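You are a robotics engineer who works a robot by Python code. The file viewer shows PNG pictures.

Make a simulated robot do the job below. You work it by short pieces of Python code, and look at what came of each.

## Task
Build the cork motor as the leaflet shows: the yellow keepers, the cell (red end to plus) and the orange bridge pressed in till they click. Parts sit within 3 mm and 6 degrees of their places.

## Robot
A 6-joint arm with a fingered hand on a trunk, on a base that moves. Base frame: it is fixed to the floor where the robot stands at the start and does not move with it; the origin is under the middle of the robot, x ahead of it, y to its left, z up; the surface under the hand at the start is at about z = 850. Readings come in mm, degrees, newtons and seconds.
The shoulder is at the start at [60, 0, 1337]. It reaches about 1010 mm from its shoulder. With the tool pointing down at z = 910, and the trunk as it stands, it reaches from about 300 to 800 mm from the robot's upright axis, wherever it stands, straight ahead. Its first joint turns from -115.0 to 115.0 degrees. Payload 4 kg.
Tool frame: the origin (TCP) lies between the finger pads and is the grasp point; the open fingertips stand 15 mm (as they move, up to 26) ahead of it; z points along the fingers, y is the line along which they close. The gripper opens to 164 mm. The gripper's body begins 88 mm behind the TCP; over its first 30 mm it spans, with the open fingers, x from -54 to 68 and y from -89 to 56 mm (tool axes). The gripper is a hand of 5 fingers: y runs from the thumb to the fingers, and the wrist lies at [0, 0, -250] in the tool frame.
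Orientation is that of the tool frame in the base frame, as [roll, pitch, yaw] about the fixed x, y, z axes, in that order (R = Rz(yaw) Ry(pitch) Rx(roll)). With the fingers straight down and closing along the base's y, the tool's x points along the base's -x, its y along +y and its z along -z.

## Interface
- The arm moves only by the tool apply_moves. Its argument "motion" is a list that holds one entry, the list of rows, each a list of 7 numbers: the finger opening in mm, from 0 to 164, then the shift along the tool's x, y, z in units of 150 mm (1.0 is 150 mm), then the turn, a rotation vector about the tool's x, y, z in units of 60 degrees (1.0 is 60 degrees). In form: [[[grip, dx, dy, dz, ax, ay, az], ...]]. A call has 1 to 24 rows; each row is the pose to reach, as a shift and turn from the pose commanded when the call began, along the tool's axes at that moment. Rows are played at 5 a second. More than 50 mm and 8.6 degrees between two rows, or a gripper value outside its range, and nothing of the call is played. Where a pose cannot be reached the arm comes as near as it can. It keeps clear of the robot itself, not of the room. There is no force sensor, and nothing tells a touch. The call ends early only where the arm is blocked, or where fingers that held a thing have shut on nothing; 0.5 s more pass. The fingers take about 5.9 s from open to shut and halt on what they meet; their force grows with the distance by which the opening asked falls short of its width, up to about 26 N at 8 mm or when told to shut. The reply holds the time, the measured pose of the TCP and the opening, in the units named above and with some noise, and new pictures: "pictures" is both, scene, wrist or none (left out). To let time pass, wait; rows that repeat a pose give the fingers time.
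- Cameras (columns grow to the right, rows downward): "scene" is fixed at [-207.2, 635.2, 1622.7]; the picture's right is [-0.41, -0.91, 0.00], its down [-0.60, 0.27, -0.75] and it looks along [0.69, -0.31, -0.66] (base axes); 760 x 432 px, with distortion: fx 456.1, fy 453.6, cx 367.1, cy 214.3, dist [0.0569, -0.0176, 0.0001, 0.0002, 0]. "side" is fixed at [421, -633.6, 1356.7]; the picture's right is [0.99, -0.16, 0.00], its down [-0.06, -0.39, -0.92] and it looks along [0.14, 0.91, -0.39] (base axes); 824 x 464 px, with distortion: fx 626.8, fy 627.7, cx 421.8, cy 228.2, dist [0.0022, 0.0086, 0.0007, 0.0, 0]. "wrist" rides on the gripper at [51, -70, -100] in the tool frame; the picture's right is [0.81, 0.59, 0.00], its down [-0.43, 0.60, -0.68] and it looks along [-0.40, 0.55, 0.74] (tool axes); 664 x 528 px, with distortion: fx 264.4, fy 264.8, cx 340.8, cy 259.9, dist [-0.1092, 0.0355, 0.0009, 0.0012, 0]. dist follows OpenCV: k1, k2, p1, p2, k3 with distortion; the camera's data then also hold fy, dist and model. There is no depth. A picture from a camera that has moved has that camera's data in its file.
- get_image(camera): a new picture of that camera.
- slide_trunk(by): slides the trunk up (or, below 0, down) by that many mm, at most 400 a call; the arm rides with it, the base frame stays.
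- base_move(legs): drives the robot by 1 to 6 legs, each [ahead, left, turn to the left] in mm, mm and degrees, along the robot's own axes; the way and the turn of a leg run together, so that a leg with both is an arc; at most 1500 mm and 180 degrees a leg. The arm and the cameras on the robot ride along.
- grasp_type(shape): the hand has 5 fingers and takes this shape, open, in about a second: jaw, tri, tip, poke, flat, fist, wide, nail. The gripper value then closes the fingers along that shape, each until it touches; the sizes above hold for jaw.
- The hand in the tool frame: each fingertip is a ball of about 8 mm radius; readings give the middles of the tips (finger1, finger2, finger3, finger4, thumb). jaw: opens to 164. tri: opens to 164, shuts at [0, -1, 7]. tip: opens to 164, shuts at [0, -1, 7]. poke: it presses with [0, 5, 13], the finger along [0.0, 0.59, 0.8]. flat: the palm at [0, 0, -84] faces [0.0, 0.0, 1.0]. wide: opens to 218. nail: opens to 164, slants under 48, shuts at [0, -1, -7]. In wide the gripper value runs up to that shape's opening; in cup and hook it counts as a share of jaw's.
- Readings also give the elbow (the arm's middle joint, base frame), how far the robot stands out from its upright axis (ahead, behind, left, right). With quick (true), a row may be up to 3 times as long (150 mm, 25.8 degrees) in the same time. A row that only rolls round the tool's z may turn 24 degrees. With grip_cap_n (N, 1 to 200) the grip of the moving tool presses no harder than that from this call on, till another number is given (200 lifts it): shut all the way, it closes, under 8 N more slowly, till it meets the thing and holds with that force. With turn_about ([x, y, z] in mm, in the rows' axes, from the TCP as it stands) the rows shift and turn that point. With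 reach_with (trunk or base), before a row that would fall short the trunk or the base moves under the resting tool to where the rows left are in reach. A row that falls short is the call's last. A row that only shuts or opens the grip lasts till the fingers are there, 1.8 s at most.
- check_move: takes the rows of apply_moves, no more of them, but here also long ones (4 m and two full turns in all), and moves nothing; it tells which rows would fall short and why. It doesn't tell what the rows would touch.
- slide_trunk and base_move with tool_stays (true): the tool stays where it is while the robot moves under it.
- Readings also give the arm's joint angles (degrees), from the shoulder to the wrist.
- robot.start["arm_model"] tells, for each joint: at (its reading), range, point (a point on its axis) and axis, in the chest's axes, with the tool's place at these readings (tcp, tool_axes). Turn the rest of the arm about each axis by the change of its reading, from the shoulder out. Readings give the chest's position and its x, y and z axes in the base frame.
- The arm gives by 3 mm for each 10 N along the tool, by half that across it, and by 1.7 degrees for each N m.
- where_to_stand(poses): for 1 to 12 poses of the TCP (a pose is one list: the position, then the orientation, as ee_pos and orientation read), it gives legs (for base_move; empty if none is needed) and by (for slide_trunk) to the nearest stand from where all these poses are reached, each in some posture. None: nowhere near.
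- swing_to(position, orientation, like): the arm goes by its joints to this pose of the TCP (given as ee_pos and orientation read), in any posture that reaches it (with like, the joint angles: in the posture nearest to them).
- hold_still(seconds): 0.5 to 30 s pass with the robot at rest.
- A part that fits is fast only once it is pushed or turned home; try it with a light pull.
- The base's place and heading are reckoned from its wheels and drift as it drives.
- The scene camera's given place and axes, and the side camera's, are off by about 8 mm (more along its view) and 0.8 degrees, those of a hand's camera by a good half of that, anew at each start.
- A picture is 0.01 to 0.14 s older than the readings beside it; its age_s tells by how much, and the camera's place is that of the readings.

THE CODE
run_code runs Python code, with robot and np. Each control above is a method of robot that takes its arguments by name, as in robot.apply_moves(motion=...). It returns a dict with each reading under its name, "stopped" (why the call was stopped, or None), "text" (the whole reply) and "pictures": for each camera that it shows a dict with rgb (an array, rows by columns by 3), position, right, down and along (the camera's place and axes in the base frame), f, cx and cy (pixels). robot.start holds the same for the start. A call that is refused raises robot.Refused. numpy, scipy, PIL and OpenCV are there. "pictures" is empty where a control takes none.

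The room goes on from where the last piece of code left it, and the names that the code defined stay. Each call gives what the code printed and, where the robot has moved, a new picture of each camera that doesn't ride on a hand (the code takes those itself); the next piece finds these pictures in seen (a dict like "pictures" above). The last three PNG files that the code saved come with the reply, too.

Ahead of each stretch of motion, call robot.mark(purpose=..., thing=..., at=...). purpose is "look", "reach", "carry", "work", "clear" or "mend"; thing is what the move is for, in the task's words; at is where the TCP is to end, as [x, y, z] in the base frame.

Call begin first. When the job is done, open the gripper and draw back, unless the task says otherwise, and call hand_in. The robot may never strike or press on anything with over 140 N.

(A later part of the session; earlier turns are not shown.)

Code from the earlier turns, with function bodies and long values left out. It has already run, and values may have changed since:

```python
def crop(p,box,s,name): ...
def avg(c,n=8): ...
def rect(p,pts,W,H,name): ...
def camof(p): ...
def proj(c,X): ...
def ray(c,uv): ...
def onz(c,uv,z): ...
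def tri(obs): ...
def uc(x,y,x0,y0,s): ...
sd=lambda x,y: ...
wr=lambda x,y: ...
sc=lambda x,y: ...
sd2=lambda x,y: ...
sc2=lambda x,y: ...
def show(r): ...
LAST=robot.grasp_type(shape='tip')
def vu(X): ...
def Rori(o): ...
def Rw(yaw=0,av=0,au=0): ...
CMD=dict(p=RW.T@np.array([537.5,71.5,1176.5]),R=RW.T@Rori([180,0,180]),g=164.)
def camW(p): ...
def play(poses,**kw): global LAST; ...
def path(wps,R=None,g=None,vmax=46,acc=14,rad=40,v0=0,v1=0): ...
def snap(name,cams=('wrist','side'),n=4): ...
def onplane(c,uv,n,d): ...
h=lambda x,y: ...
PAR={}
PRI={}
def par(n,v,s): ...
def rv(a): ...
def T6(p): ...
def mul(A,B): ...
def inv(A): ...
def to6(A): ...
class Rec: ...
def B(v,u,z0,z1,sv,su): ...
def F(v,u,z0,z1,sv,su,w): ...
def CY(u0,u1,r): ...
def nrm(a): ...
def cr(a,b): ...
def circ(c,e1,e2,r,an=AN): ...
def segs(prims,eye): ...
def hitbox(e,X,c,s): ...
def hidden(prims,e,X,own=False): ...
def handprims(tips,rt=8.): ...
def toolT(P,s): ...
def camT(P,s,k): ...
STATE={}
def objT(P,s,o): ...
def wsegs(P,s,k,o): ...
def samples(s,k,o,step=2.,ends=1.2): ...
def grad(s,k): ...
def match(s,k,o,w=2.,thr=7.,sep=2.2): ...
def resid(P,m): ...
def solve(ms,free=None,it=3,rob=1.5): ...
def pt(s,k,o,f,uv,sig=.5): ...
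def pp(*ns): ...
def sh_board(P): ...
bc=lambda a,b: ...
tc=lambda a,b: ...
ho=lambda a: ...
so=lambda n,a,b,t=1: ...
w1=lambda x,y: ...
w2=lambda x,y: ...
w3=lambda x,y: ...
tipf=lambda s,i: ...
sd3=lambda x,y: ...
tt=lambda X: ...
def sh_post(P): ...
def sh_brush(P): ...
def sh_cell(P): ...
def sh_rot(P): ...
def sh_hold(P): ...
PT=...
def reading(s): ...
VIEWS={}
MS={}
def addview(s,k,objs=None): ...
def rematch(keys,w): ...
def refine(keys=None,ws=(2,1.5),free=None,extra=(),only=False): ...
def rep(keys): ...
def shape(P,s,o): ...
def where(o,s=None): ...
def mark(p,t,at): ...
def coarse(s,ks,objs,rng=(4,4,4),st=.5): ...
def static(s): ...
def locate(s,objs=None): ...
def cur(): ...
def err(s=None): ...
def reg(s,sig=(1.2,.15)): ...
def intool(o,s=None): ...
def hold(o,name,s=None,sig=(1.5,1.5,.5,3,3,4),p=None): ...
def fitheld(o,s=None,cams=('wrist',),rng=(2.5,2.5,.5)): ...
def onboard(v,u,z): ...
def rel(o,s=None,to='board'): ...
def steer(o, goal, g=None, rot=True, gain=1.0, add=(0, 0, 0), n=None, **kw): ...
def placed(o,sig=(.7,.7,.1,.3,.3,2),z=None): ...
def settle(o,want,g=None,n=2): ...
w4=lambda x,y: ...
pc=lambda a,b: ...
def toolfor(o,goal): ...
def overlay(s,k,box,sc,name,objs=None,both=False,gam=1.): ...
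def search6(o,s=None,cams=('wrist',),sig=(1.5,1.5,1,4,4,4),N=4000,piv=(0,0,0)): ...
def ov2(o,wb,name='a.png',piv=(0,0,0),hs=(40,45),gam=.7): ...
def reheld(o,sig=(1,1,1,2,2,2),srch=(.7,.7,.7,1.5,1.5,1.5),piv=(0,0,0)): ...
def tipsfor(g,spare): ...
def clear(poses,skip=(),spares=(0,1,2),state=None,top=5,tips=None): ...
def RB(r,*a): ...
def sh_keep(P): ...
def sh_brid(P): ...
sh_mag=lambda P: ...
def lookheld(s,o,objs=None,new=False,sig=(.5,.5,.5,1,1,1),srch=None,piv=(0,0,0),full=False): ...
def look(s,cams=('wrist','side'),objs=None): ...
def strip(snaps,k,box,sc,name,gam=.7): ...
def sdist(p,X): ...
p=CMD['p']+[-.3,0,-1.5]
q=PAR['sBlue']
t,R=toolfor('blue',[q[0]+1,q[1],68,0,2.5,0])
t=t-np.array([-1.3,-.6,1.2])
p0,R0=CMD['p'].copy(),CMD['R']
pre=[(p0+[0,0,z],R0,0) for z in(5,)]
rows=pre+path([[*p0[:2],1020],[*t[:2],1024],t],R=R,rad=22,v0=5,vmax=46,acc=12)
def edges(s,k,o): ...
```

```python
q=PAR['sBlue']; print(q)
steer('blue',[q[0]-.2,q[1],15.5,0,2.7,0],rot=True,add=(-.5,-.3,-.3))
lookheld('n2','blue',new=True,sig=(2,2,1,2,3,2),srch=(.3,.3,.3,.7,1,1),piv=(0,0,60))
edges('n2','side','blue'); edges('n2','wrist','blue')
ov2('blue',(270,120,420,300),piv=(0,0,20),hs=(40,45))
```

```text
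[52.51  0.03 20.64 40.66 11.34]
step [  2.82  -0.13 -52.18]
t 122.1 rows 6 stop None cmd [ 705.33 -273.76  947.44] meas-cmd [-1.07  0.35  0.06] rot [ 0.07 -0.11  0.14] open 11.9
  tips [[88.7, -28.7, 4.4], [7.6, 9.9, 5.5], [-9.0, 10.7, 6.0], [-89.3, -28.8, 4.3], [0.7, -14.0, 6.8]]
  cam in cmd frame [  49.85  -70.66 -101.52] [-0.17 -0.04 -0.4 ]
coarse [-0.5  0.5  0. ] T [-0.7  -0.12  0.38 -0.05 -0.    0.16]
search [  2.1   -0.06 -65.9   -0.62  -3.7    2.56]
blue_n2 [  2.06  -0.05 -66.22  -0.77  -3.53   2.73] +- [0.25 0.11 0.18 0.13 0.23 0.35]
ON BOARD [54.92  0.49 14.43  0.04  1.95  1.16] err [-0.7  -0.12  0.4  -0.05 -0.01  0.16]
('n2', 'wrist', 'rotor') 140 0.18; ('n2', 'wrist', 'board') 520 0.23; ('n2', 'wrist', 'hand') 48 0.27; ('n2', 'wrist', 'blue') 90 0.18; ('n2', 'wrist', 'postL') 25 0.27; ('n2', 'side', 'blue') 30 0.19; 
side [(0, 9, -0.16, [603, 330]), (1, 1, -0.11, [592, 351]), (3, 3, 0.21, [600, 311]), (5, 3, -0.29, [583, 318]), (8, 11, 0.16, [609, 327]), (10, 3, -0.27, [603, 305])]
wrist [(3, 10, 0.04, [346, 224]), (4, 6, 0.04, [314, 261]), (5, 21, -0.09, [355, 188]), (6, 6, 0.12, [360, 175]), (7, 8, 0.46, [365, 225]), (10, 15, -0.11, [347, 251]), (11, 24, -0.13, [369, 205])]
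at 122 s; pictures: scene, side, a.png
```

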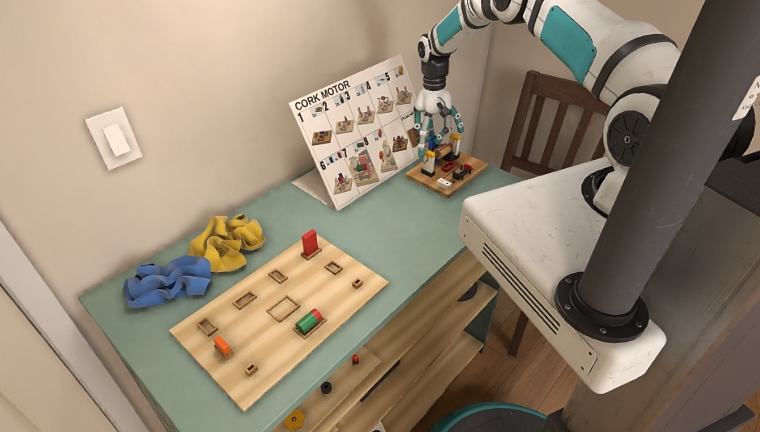

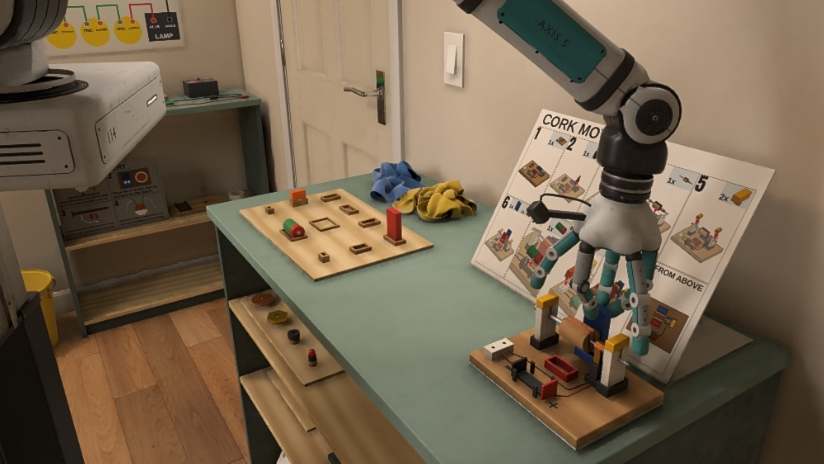

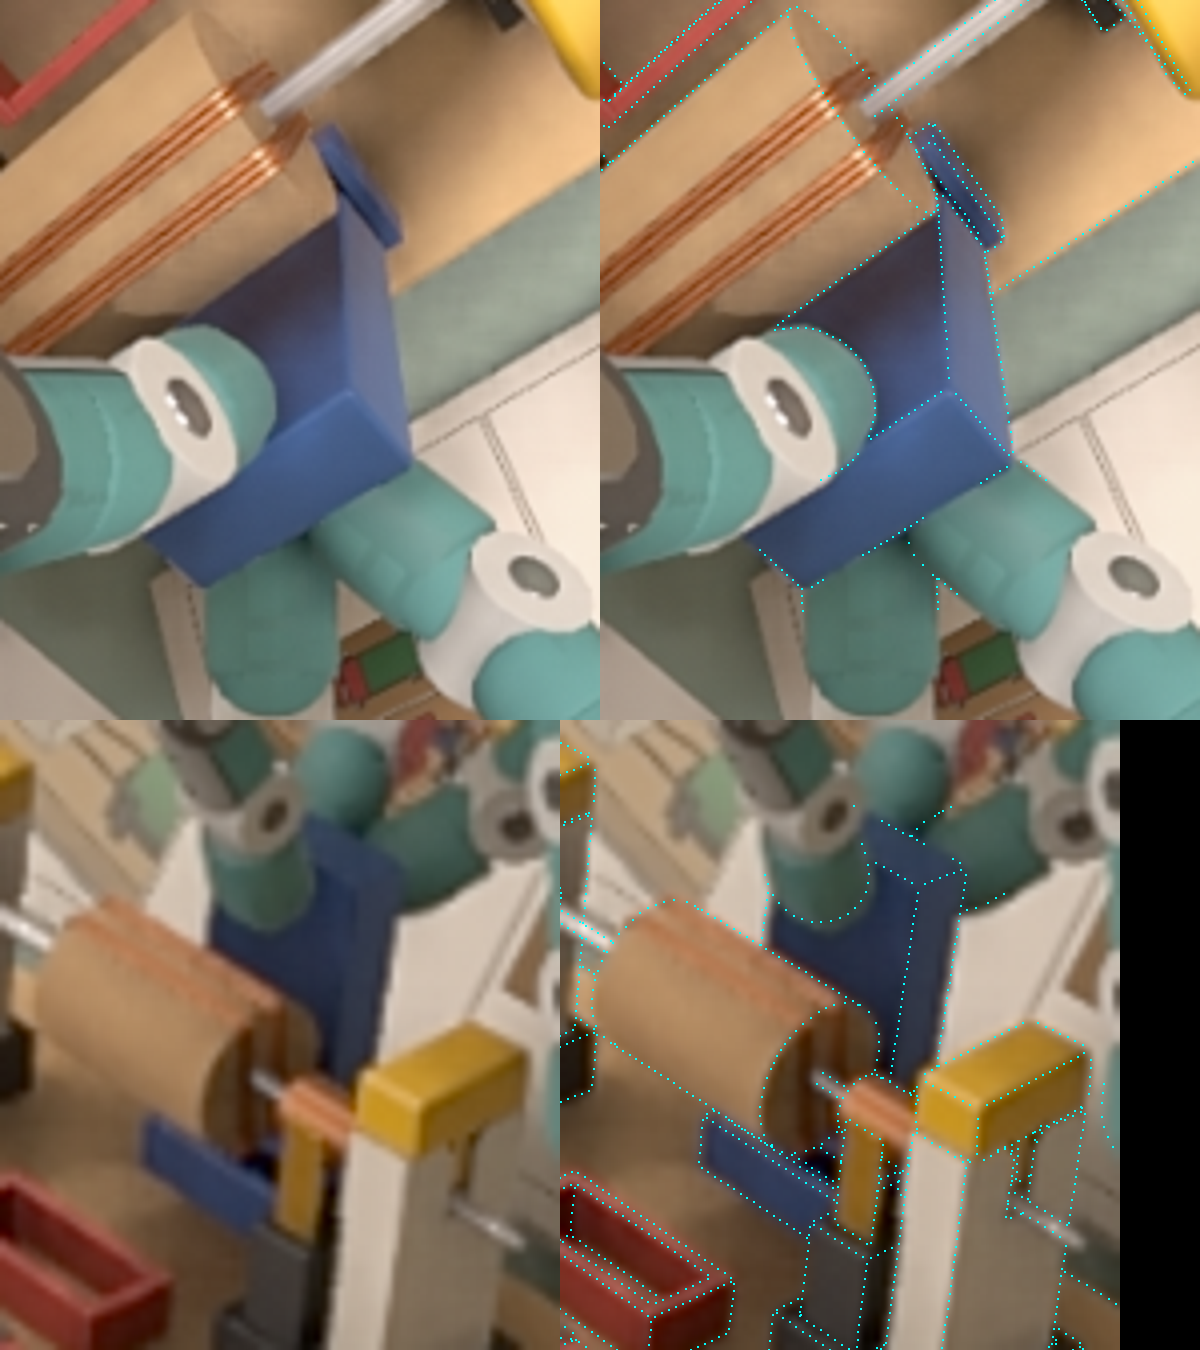

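```python
steer('blue',[q[0],q[1],12.6,0,2.5,.4],rot=(0,0,1),add=(.35,.2,0),n=2)
lookheld('n3','blue',new=True,sig=(.5,.5,.3,.5,.5,1))
```

```text
step [-2.42 -0.55 -1.83]
t 122.8 rows 2 stop None cmd [ 703.26 -274.11  945.61] meas-cmd [-0.66 -0.12 -1.61] rot [ 0.08 -0.01 -0.  ] open 11.9
  tips [[88.7, -28.7, 4.4], [7.6, 9.9, 5.5], [-9.0, 10.7, 6.0], [-89.3, -28.8, 4.3], [0.7, -14.0, 6.8]]
  cam in cmd frame [  50.8   -70.42 -100.26] [ 0.01 -0.11 -0.09]
coarse [-0.5 -1.  -0.5] T [-0.41  0.76 -0.96 -0.04  0.08 -0.09]
blue_n3 [  2.01  -0.13 -66.08  -0.91  -3.59   2.64] +- [0.22 0.1  0.16 0.12 0.21 0.32]
ON BOARD [53.03  1.05 11.42 -0.07  1.97  0.06] err [-0.42  0.76 -0.93 -0.04  0.07 -0.1 ]
('n3', 'wrist', 'rotor') 142 0.20; ('n3', 'wrist', 'brushb') 4 0.57; ('n3', 'wrist', 'board') 544 0.28; ('n3', 'wrist', 'hand') 47 0.25; ('n3', 'wrist', 'blue') 94 0.22; ('n3', 'wrist', 'postL') 24 0.17; ('n3', 'side', 'blue') 33 0.26;
at 123 s; pictures: scene, side
```

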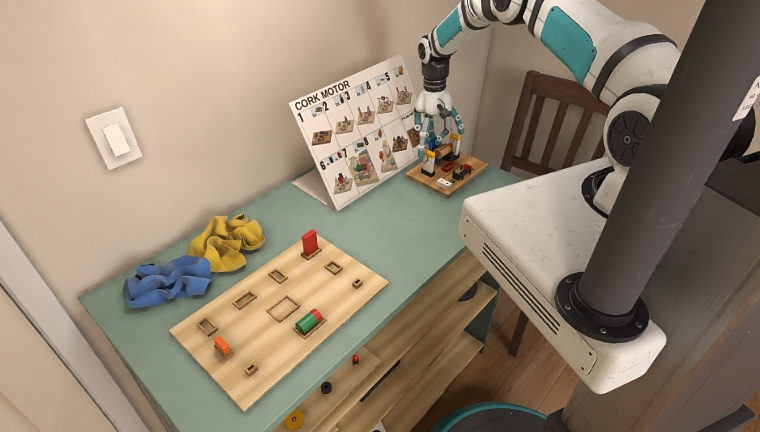

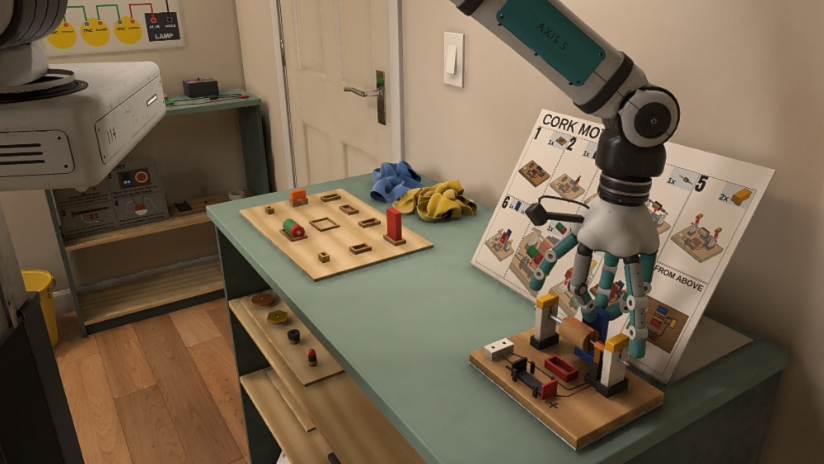

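```python
p=CMD['p'].copy(); R=CMD['R']
play([(p+[-.3,-.7,-.5],R,0),(p+[-.3,-.7,-3],R,0)])
lookheld('n4','blue',new=True,sig=(1,1,.5,1,1,1))
print(clear([(toolT(PAR,'n4')[1],toolT(PAR,'n4')[0],12)],spares=(2,),tips=LAST['fingertips']))
```

```text
t 123.5 rows 2 stop None cmd [ 702.96 -274.81  942.61] meas-cmd [-0.46 -1.44 -0.21] rot [0.08 0.09 0.  ] open 11.9
  tips [[88.7, -28.7, 4.4], [7.6, 9.9, 5.5], [-9.0, 10.7, 6.0], [-89.3, -28.8, 4.3], [0.7, -14.0, 6.8]]
  cam in cmd frame [ 52.32 -70.14 -98.06] [ 0.08  0.03 -0.03]
coarse [ 0.  -2.5  1. ] T [-0.69  1.05 -1.11 -0.    0.13 -0.1 ]
blue_n4 [  2.07  -0.7  -65.64  -1.46  -3.8    2.31] +- [0.28 0.11 0.19 0.13 0.28 0.31]
ON BOARD [52.46  0.12  8.67 -0.59  1.83 -0.24] err [-0.69  1.05 -1.11  0.01  0.12 -0.09]
('n4', 'wrist', 'rotor') 136 0.20; ('n4', 'wrist', 'brushb') 5 0.49; ('n4', 'wrist', 'board') 490 0.26; ('n4', 'wrist', 'hand') 44 0.28; ('n4', 'wrist', 'blue') 93 0.17; ('n4', 'wrist', 'postL') 27 0.27; ('n4', 'side', 'blue') 30 0.26; 
[('rotor', (3.1, 'th', 2)), ('kR', (12.9, 'f4', 2)), ('kL', (13.1, 'f1', 2)), ('postR', (16.5, 'f4', 2)), ('postL', (18.0, 'f1', 2))]
at 124 s; pictures: scene, side
```

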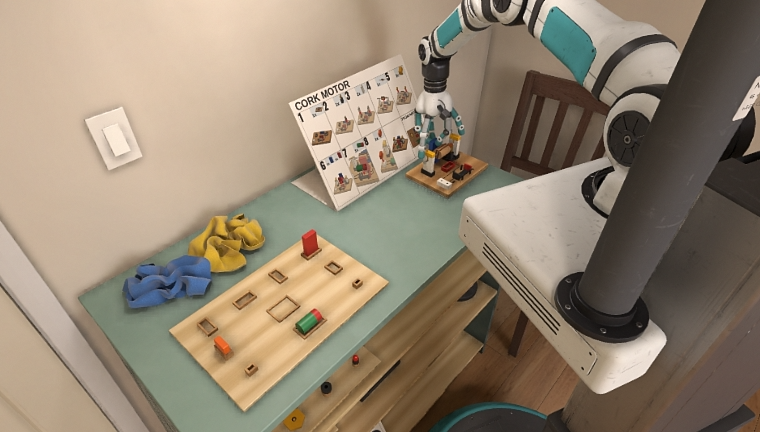

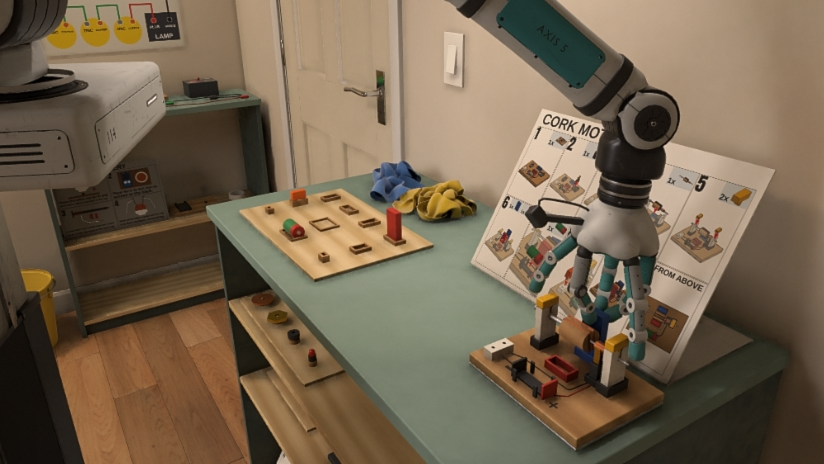

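```python
p=CMD['p'].copy(); R=CMD['R']
play([(p+[.8,-.5,-1.8],R,0),(p+[1.6,-.9,-3.6],R,0)])
lookheld('n5','blue',new=True,sig=(1.5,1,.5,1,2,1))
print(clear([(toolT(PAR,'n5')[1],toolT(PAR,'n5')[0],12)],spares=(2,),tips=LAST['fingertips']))
mark('clear','blue magnet',[*CMD['p'][:2],975])
play([(CMD['p']+[1.0,0,.7],R,22),(CMD['p']+[1.2,0,1.2],R,22)])
placed('blue',sig=(.7,.7,3,2,2,2),z=0)
look('n6',objs=['board','brushb','postR','postL','rotor'])
search6('blue',cams=('wrist','side'),sig=(.5,.5,2,1,1,1)); fitheld('blue',cams=('wrist','side'),rng=None)
ov2('blue',(270,120,420,300),piv=(0,0,20),hs=(40,45))
```

```text
t 124.3 rows 2 stop None cmd [ 704.56 -275.71  939.01] meas-cmd [-1.9  -0.17 -1.51] rot [0.08 0.09 0.  ] open 11.3
  tips [[88.7, -28.7, 4.4], [7.6, 9.9, 5.5], [-9.0, 10.7, 6.0], [-89.3, -28.8, 4.3], [0.7, -14.0, 6.8]]
  cam in cmd frame [ 50.93 -69.95 -99.1 ] [-0.02 -0.01 -0.04]
coarse [-1.  -0.5 -1. ] T [-0.97  0.4  -0.37 -0.1   0.18 -0.1 ]
blue_n5 [  1.26   0.47 -65.36  -0.46  -3.35   1.94] +- [0.31 0.11 0.17 0.13 0.31 0.3 ]
ON BOARD [52.97 -0.37  6.18  0.3   2.32 -0.66] err [-0.98  0.4  -0.38 -0.1   0.18 -0.1 ]
('n5', 'wrist', 'rotor') 141 0.20; ('n5', 'wrist', 'brushb') 3 0.32; ('n5', 'wrist', 'board') 531 0.23; ('n5', 'wrist', 'hand') 45 0.24; ('n5', 'wrist', 'blue') 97 0.22; ('n5', 'wrist', 'postL') 27 0.30; ('n5', 'side', 'blue') 25 0.13; 
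[('rotor', (1.8, 'th', 2)), ('kL', (10.9, 'f1', 2)), ('kR', (13.9, 'f4', 2)), ('postL', (15.3, 'f1', 2)), ('postR', (17.2, 'f4', 2))]
t 125.2 rows 2 stop None cmd [ 705.76 -275.71  940.21] meas-cmd [-0.22 -1.07 -0.61] rot [0.08 0.09 0.  ] open 15.8
  tips [[88.7, -28.7, 4.4], [9.3, 11.8, 5.8], [-8.6, 13.3, 6.0], [-89.3, -28.8, 4.3], [0.3, -17.1, 6.5]]
  cam in cmd frame [  50.61  -70.22 -100.48] [-0.06 -0.04 -0.09]
coarse [ 0. -1.  0.] T [-0.16  0.14 -0.52 -0.11  0.09 -0.13]
search [52.87 -0.96  0.5  -1.    0.85  0.3 ]
blue_Pn5 [53.02 -0.67  0.92 -0.67  0.4   0.3 ] +- [0.38 0.27 0.19 0.27 0.36 0.34]
at 125 s; pictures: scene, side, a.png
```

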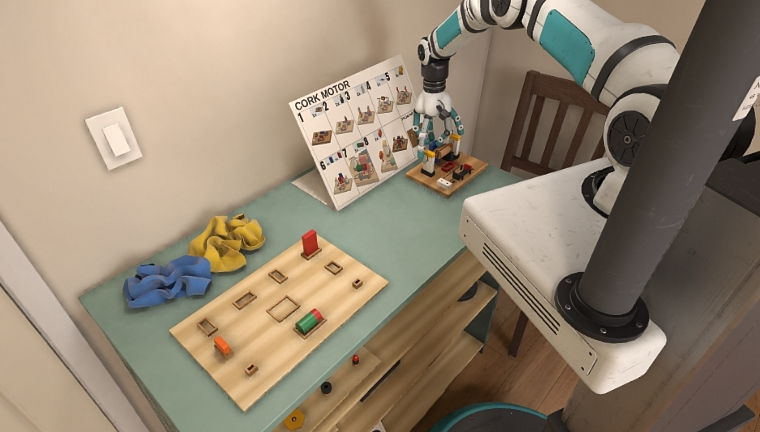

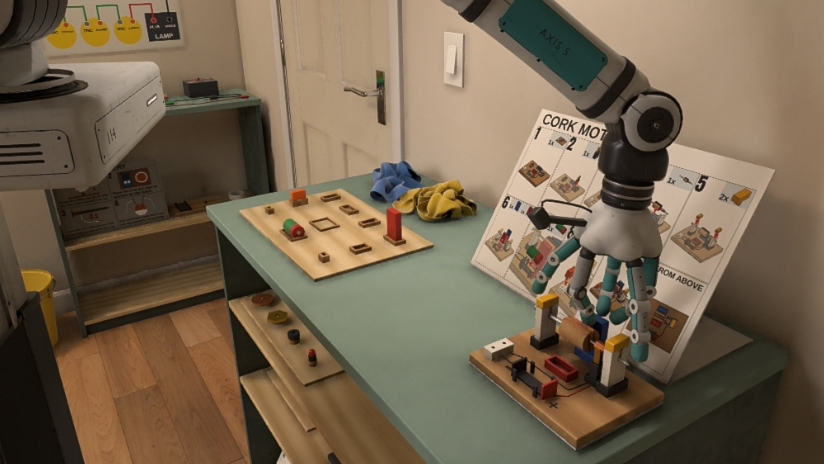

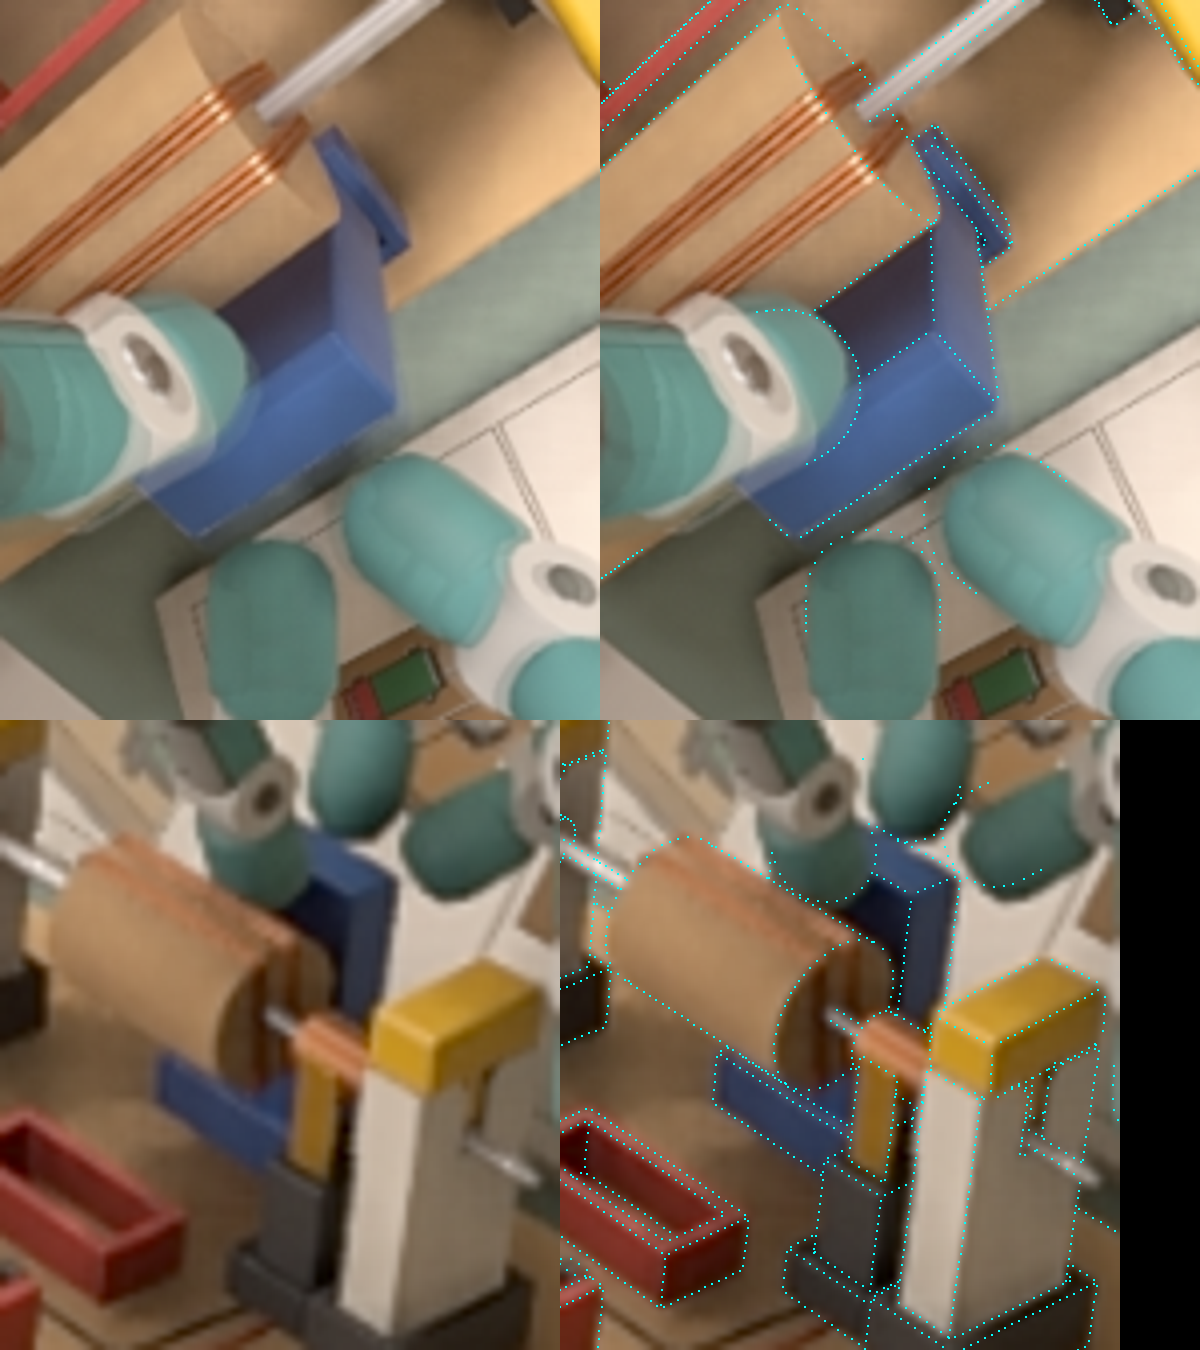

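```python
for k in('wrist','side'):
    VIEWS.pop(('n6',k),None)
    for kk in [q_ for q_ in MS if q_[:2]==('n6',k)]: del MS[kk]
par('blue_P',[52.8,-.4,0,0,0,0],[.7,.7,1,1,1,2]); STATE['blue']=('board','blue_P')
par('rotor_Po1',PAR['rotor_Pm1'],PRI['rotor_Pm1'][1]); STATE['rotor']=('board','rotor_Po1')
b=where('red'); tgt=b[:3]+[1.,0,65.7]; ERRT=np.array([-2,-1,-1.3]); print(b)
rows=path([[*CMD['p'][:2],985],[*(tgt-ERRT)[:2],970],tgt-ERRT+[0,0,7]],R=Rw(1.5),g=32,rad=20,vmax=48)
rows=[(p,R,22 if i<2 else g) for i,(p,R,g) in enumerate(rows)]
print(len(rows),clear(rows,spares=(0,2),top=8))
mark('reach','red magnet',tgt)
play(rows)
look('o1',('wrist','side','scene'),objs=['tray','hold','cellb','red'])
ONB=['board','brushb','postR','postL','rotor','kR','kL','blue']
addview('o1','side',ONB+['hand']); addview('o1','scene',['blue']); refine([('o1','wrist'),('o1','side'),('o1','scene')],ws=(2,1.5,1.2),extra=PT)
pp('mag','red0',*[STATE[o][1] for o in ['rotor','blue']]); print(intool('red'),err())
overlay('o1','wrist',(240,120,460,320),4,'a.png'); overlay('o1','side',(500,280,660,420),7,'b.png')
```

```text
[678.43 218.37 857.5   -0.02  -0.14   1.81]
15 [('red', (6.0, 'th', 2)), ('blue', (6.7, 'th', 2)), ('rotor', (9.6, 'th', 2)), ('kL', (12.3, 'f1', 2)), ('kR', (15.0, 'f4', 2)), ('postL', (20.0, 'f1', 2)), ('postR', (20.9, 'f4', 2)), ('brushb', (34.5, 'th', 2))]
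t 129.1 rows 15 stop None cmd [681.43 219.37 931.5 ] meas-cmd [-2.09  0.57 -2.6 ] rot [ 0.09  0.4  -0.2 ] open 31.3
  tips [[113.2, -37.2, -11.1], [14.6, 19.4, 6.6], [-13.1, 18.7, 6.0], [-112.8, -35.9, -10.9], [0.6, -23.6, 6.6]]
  cam in cmd frame [ 52.27 -70.3  -98.2 ] [0.31 0.02 0.07]
coarse [ 0.5 -2.   0. ] T [-2.37  2.05 -2.49  0.19  0.38 -0.16]
mag [13.57 33.74 63.25] +- [0.09 0.08 0.08]
red0 [  70.66 -140.11    0.03    0.01    0.      0.12] +- [0.09 0.09 0.04 0.04 0.05 0.21]
rotor_Po1 [25.75  1.17 48.02  0.37  0.   -0.19] +- [0.4  0.35 0.32 0.15 0.   0.18]
blue_P [52.74 -0.62  0.03 -0.47 -0.67  0.2 ] +- [0.52 0.47 0.24 0.46 0.55 0.78]
[ -0.18  -3.25 -71.52  -0.2   -0.51   0.48] [-2.36  2.01 -2.51  0.18  0.38 -0.17]
at 129 s; pictures: scene, side, a.png, b.png
```

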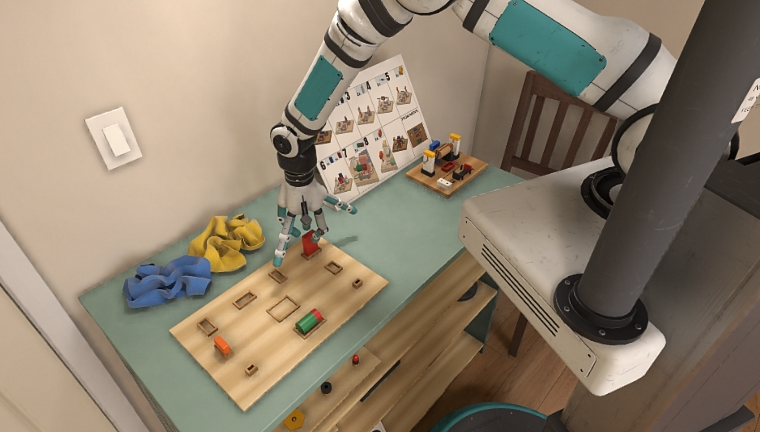

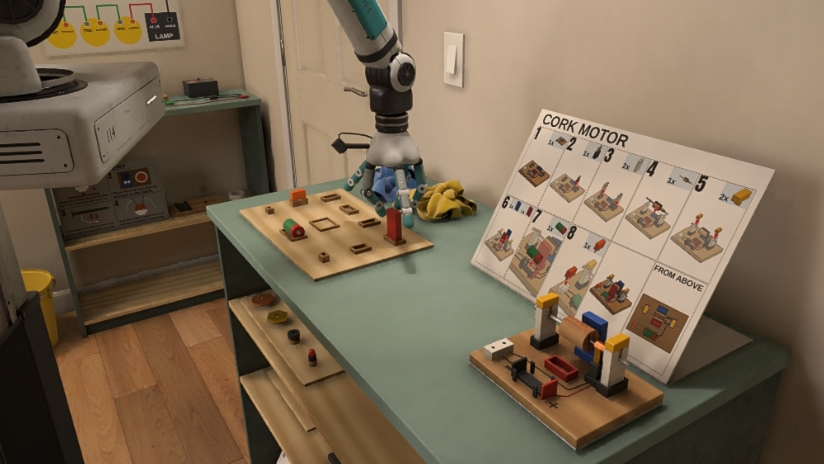

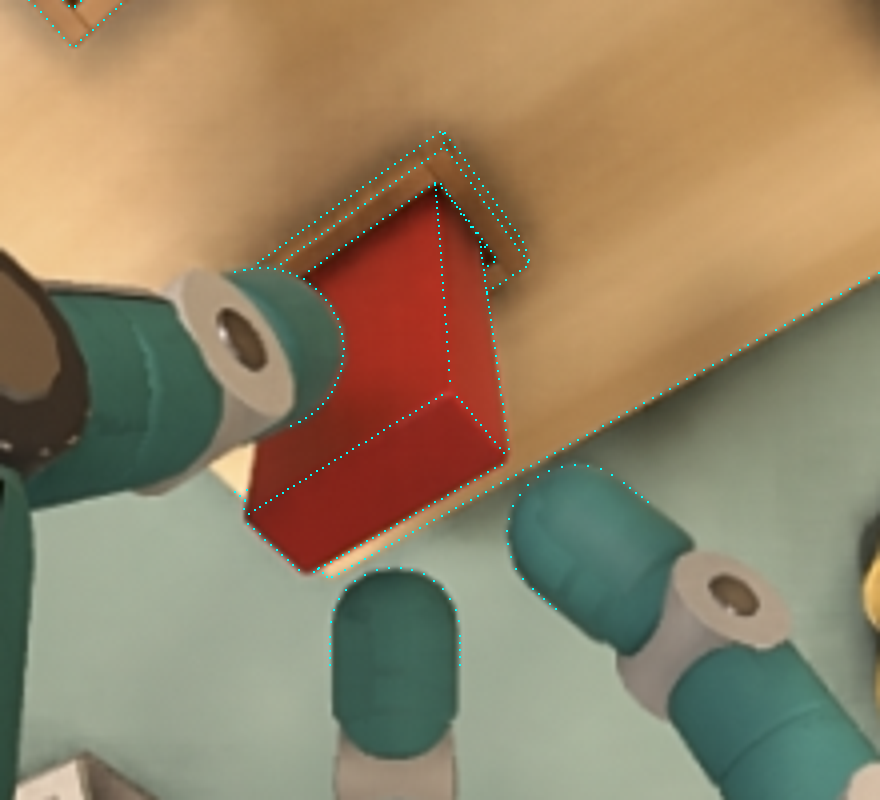

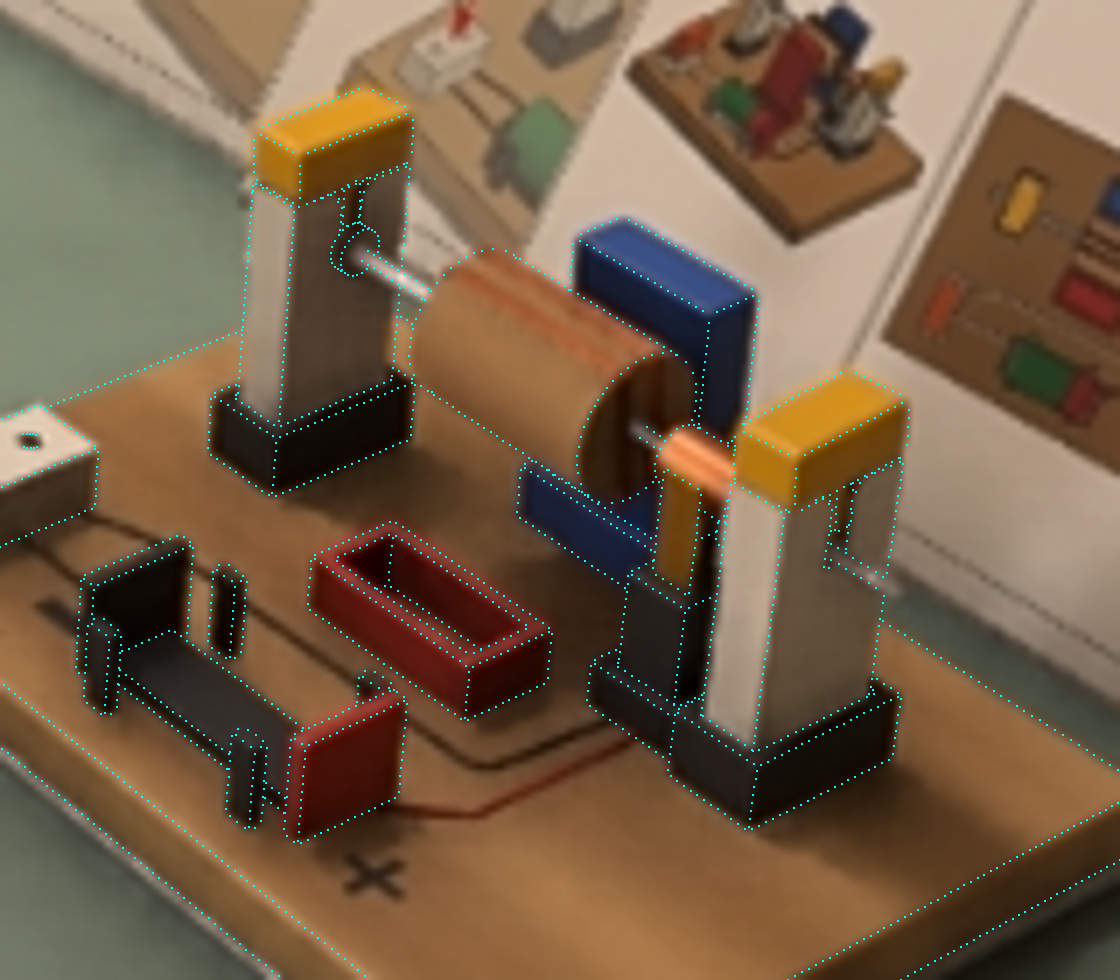

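```python
play(settle('red',[-.8,-.9,-64.9],n=2))
look('o2',objs=['tray','hold','red']); e=intool('red'); print(e)
if abs(e[0]+1.)<1.5 and -66.4<e[2]<-64.3 and abs(e[1])<2:
    play([(CMD['p'],CMD['R'],0)],grip_cap_n=14)
    look('o3',objs=['tray','hold'])
    hold('red','red_h0',sig=(1.5,1.5,.8,4,4,4))
    search6('red',sig=(.7,.7,.5,1.5,1.5,2)); fitheld('red',rng=None); print(rel('red',to='tray'),PAR['red0'])
    overlay('o3','wrist',(270,150,420,300),4,'a.png',both=True,gam=.7)
```

```text
t 129.8 rows 2 stop None cmd [682.06 217.06 924.87] meas-cmd [-2.89  1.98 -1.57] rot [ 0.09  0.4  -0.2 ] open 31.3
  tips [[113.2, -37.2, -11.1], [14.6, 19.4, 6.6], [-13.1, 18.7, 6.0], [-112.8, -35.9, -10.9], [0.6, -23.6, 6.6]]
  cam in cmd frame [  51.78  -70.72 -100.23] [0.39 0.01 0.11]
coarse [-1.  0. -1.] T [-1.99  1.41 -0.63  0.16  0.4  -0.17]
[ -1.12  -0.28 -66.79  -0.18  -0.53   0.48]
at 130 s; pictures: scene, side
```

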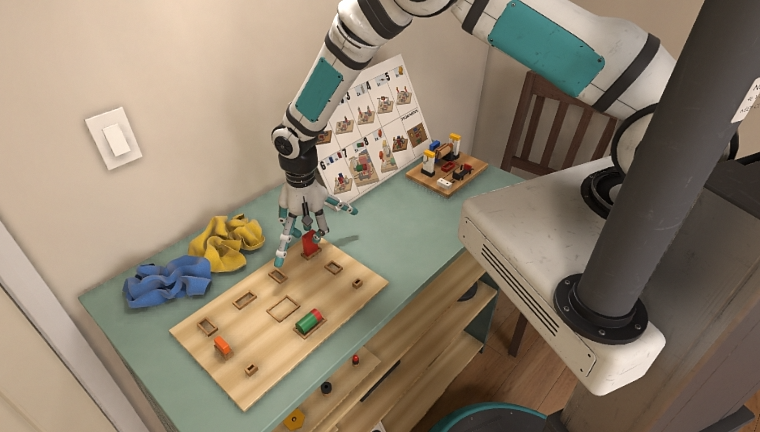

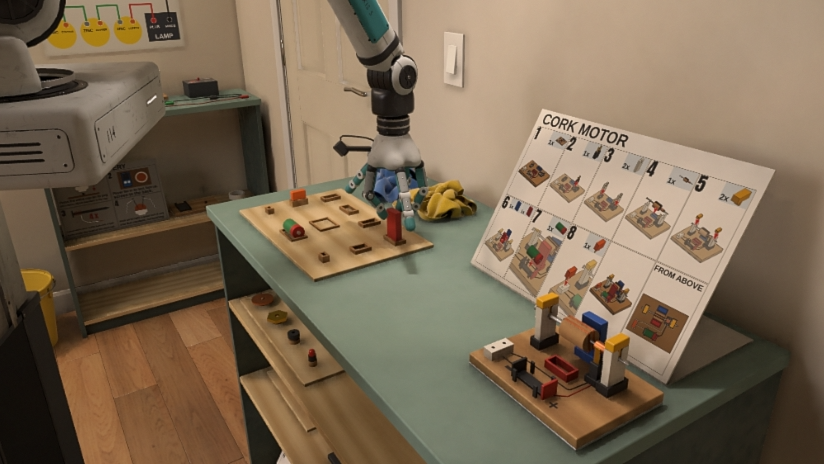

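```python
p=CMD['p']+[0,0,-1.1]
play([(p,CMD['R'],32),(p,CMD['R'],0)],grip_cap_n=14)
look('o3',objs=['tray','hold'])
hold('red','red_h0',sig=(1.5,1.5,.8,4,4,4))
search6('red',sig=(.7,.7,.5,1.5,1.5,2)); fitheld('red',rng=None); print(rel('red',to='tray'),PAR['red0'])
overlay('o3','wrist',(270,150,420,300),4,'a.png',both=True,gam=.7)
```

```text
t 131.5 rows 2 stop None cmd [682.06 217.06 923.77] meas-cmd [-2.58 -0.11 -0.87] rot [ 0.09  0.4  -0.2 ] open 13.1
  tips [[105.0, -33.8, -3.8], [6.7, 11.4, 6.1], [-6.7, 11.7, 6.5], [-105.5, -34.3, -4.1], [0.4, -13.3, 6.5]]
  cam in cmd frame [ 51.04 -70.29 -99.23] [ 0.38 -0.04  0.1 ]
coarse [ 0.  -1.   0.5] T [-2.22  0.46 -1.5   0.16  0.46 -0.17]
search [ -1.01   1.88 -64.21   1.21  -0.35   0.59]
red_h0 [ -1.33   1.06 -64.34   0.33   0.16   1.24] +- [0.22 0.13 0.28 0.13 0.23 0.38]
[  70.14 -139.71    0.54    0.52    0.75    0.87] [  70.66 -140.11    0.03    0.01    0.      0.12]
at 131 s; pictures: scene, side, a.png
```

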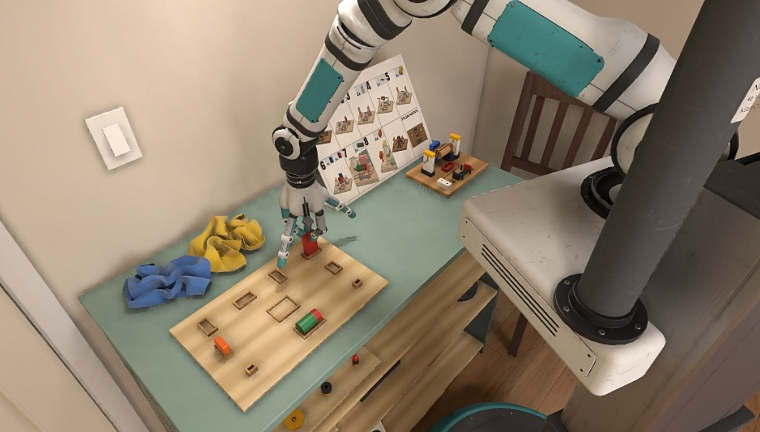

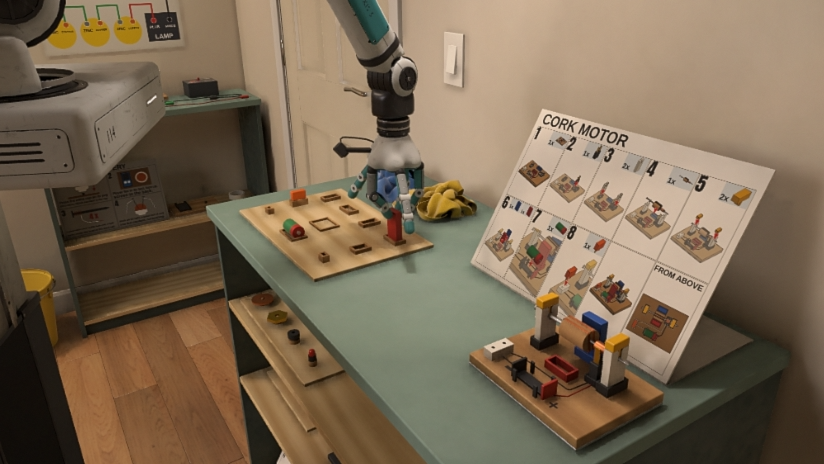

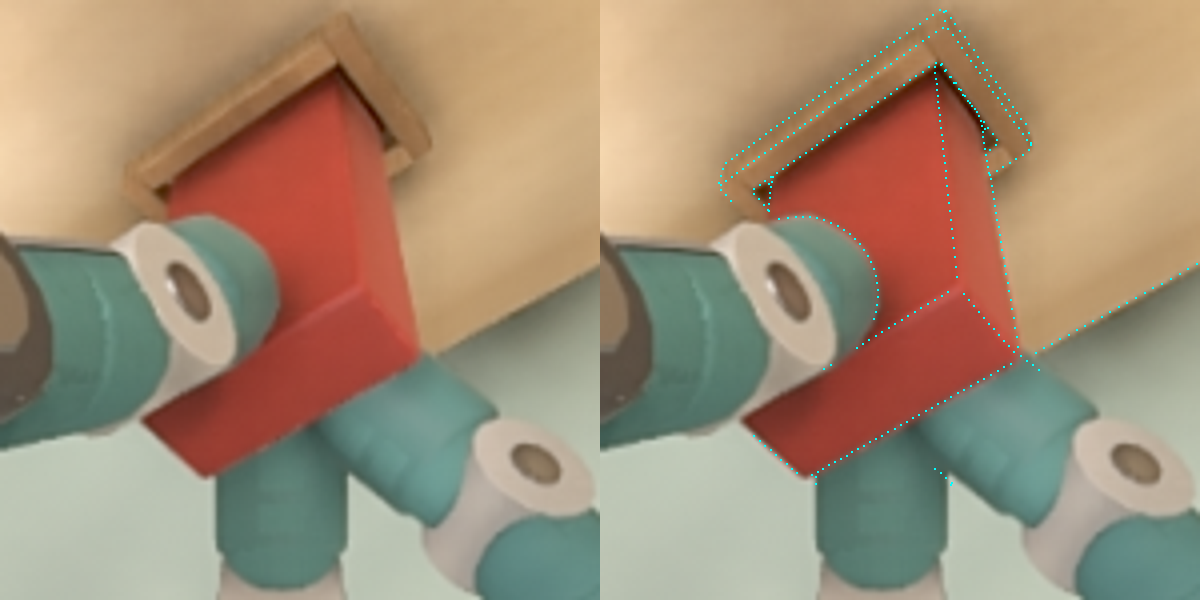

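```python
q=PAR['sRed']; t,R=toolfor('red',[q[0]-4,q[1],66,0,0,0]); t=t-np.array([-1.3,-.3,.5]); print(t)
mark('carry','red magnet',t-[0,0,60])
p0,R0=CMD['p'].copy(),CMD['R']
pre=[(p0+[0,0,z],R0,0) for z in(5,)]
CMD['p']=pre[-1][0]; rows=pre+path([[*p0[:2],985],[t[0],t[1]+130,1024],[*t[:2],1024],t],R=R,rad=22,v0=5,vmax=46,acc=12); CMD['p']=p0
print(len(rows),clear(rows[3:]))
play(rows)
lookheld('p1','red',new=True,sig=(3,2,1,3,4,3),srch=(.5,.5,.5,1.5,3,1.5),piv=(0,0,60),full=True)
edges('p1','side','red'); edges('p1','wrist','red')
ov2('red',(270,120,420,300),piv=(0,0,20),hs=(40,45))
```

```text
[ 642.25 -274.79  997.16]
17 [('rotor', (54.6, 'f2', 2)), ('kL', (60.4, 'f1', 2)), ('kR', (61.3, 'f3', 2)), ('blue', (64.3, 'f2', 2)), ('postL', (69.7, 'f1', 2))]
t 135.3 rows 17 stop None cmd [ 642.25 -274.79  997.16] meas-cmd [-1.35 -0.95 -0.06] rot [0.11 0.07 0.01] open 13.2
  tips [[95.7, -31.1, 1.5], [7.8, 10.8, 6.5], [-7.7, 10.6, 5.3], [-88.9, -29.0, 5.1], [0.4, -13.3, 6.5]]
  cam in cmd frame [  48.29  -71.11 -100.72] [-0.01 -0.11 -0.05]
coarse [ 0.   1.  -0.5] T [-1.39 -1.68  0.06 -0.03  0.1   0.03]
search [ -0.63  -0.24 -63.97  -1.46  -0.99   1.19]
red_p1 [ -0.44  -0.31 -64.27  -1.42  -1.06   0.99] +- [0.11 0.09 0.14 0.12 0.13 0.3 ]
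ON BOARD [-4.99 -2.76 65.6  -1.82 -1.19 -0.24] err [-1.54 -1.64 -0.   -0.04  0.04  0.02]
('p1', 'wrist', 'rotor') 92 0.11; ('p1', 'wrist', 'board') 613 0.15; ('p1', 'wrist', 'hand') 37 0.24; ('p1', 'wrist', 'blue') 35 0.05; ('p1', 'wrist', 'postL') 37 0.24; ('p1', 'wrist', 'red') 126 0.22; ('p1', 'side', 'red') 74 0.17; 
side [(0, 19, 0.1, [571, 315]), (1, 8, -0.08, [560, 331]), (2, 2, -0.14, [574, 336]), (3, 3, 0.16, [568, 289]), (4, 2, 0.22, [576, 290]), (5, 13, -0.15, [552, 310]), (8, 19, 0.02, [579, 311]), (10, 8, 0.09, [570, 283])]
wrist [(0, 4, 0.1, [312, 199]), (1, 21, 0.08, [331, 181]), (3, 13, -0.01, [345, 228]), (4, 7, -0.13, [313, 263]), (5, 19, -0.44, [355, 192]), (6, 5, 0.03, [359, 175]), (7, 6, 0.43, [368, 229]), (10, 25, -0.21, [349, 253]), (11, 26, -0.19, [368, 205])]
at 135 s; pictures: scene, side, a.png
```

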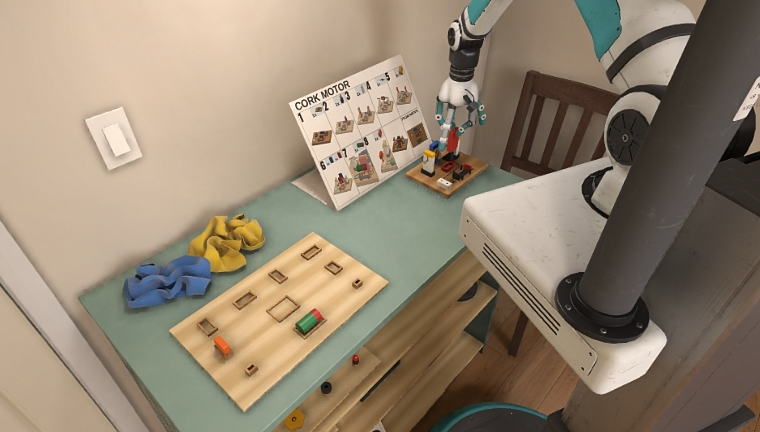

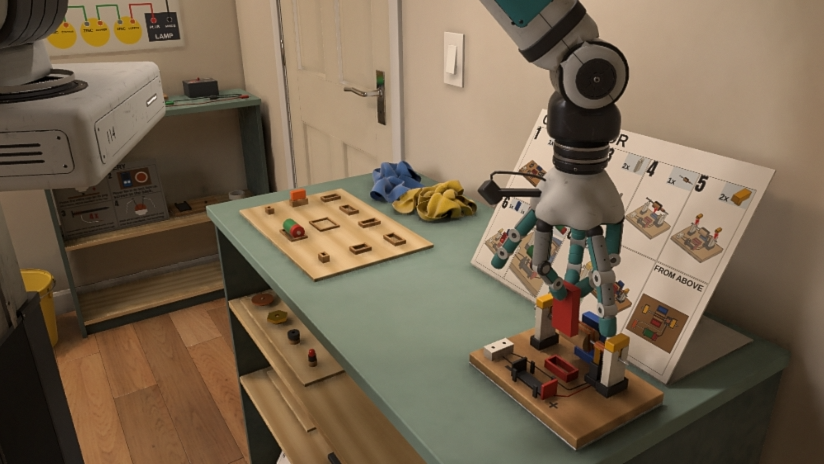

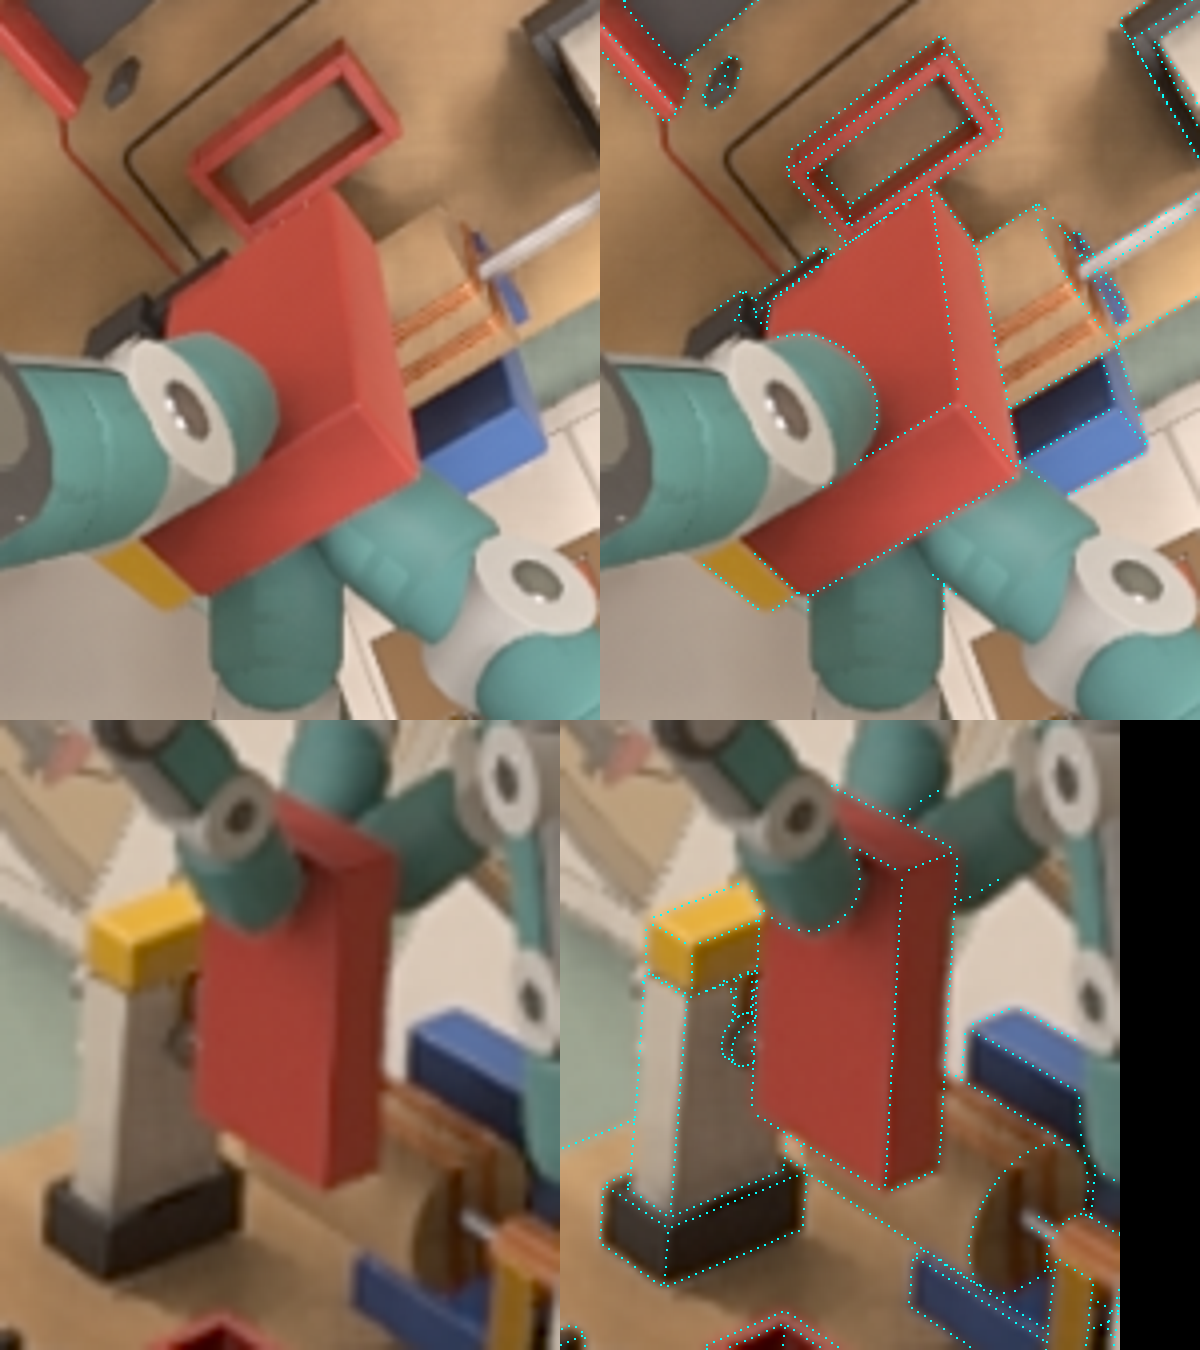

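```python
q=PAR['sRed']; print(q)
steer('red',[q[0]+.1,q[1],14.8,0,-3,0],rot=True,add=(-.1,-.6,-.1))
lookheld('p2','red',new=True,sig=(1,1,.5,1,1.5,1))
edges('p2','side','red'); edges('p2','wrist','red')
```

```text
[-1.6   0.03 20.64 40.67 11.46]
step [  1.47   0.78 -50.83]
t 137.0 rows 6 stop None cmd [ 643.62 -274.61  946.23] meas-cmd [-1.58 -2.05  0.67] rot [0.06 0.35 0.11] open 13.0
  tips [[95.7, -31.1, 1.5], [7.8, 9.9, 6.3], [-7.7, 10.6, 5.3], [-88.9, -29.0, 5.1], [0.4, -13.3, 6.5]]
  cam in cmd frame [  48.5   -69.28 -101.02] [ 0.34 -0.08 -0.16]
coarse [-0.5 -1.   0.5] T [-1.04 -1.09  0.25 -0.04  0.34  0.15]
red_p2 [ -0.37   0.04 -64.64  -0.73  -1.04   1.14] +- [0.1  0.09 0.16 0.1  0.12 0.27]
ON BOARD [-1.39  0.33 14.57  0.71 -2.66  0.3 ] err [-1.05 -1.09  0.25 -0.04  0.33  0.14]
('p2', 'wrist', 'postR') 53 0.24; ('p2', 'wrist', 'rotor') 124 0.19; ('p2', 'wrist', 'brushb') 16 0.16; ('p2', 'wrist', 'board') 599 0.18; ('p2', 'wrist', 'hand') 37 0.27; ('p2', 'wrist', 'blue') 25 0.15; ('p2', 'wrist', 'postL') 57 0.28; ('p2', 'wrist', 'red') 126 0.21; ('p2', 'side', 'red') 65 0.18; 
side [(0, 16, 0.09, [568, 352]), (1, 8, 0.08, [557, 364]), (2, 1, -0.36, [570, 369]), (3, 3, 0.22, [565, 326]), (4, 2, 0.43, [574, 326]), (5, 11, -0.29, [549, 344]), (8, 17, 0.09, [576, 346]), (10, 7, 0.0, [567, 318])]
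wrist [(0, 4, 0.13, [312, 199]), (1, 21, 0.07, [332, 180]), (3, 12, 0.18, [345, 228]), (4, 7, 0.38, [313, 262]), (5, 24, -0.43, [355, 189]), (6, 5, 0.06, [359, 174]), (7, 9, -0.15, [367, 229]), (10, 18, -0.35, [348, 254]), (11, 26, 0.12, [369, 205])]
at 137 s; pictures: scene, side
```

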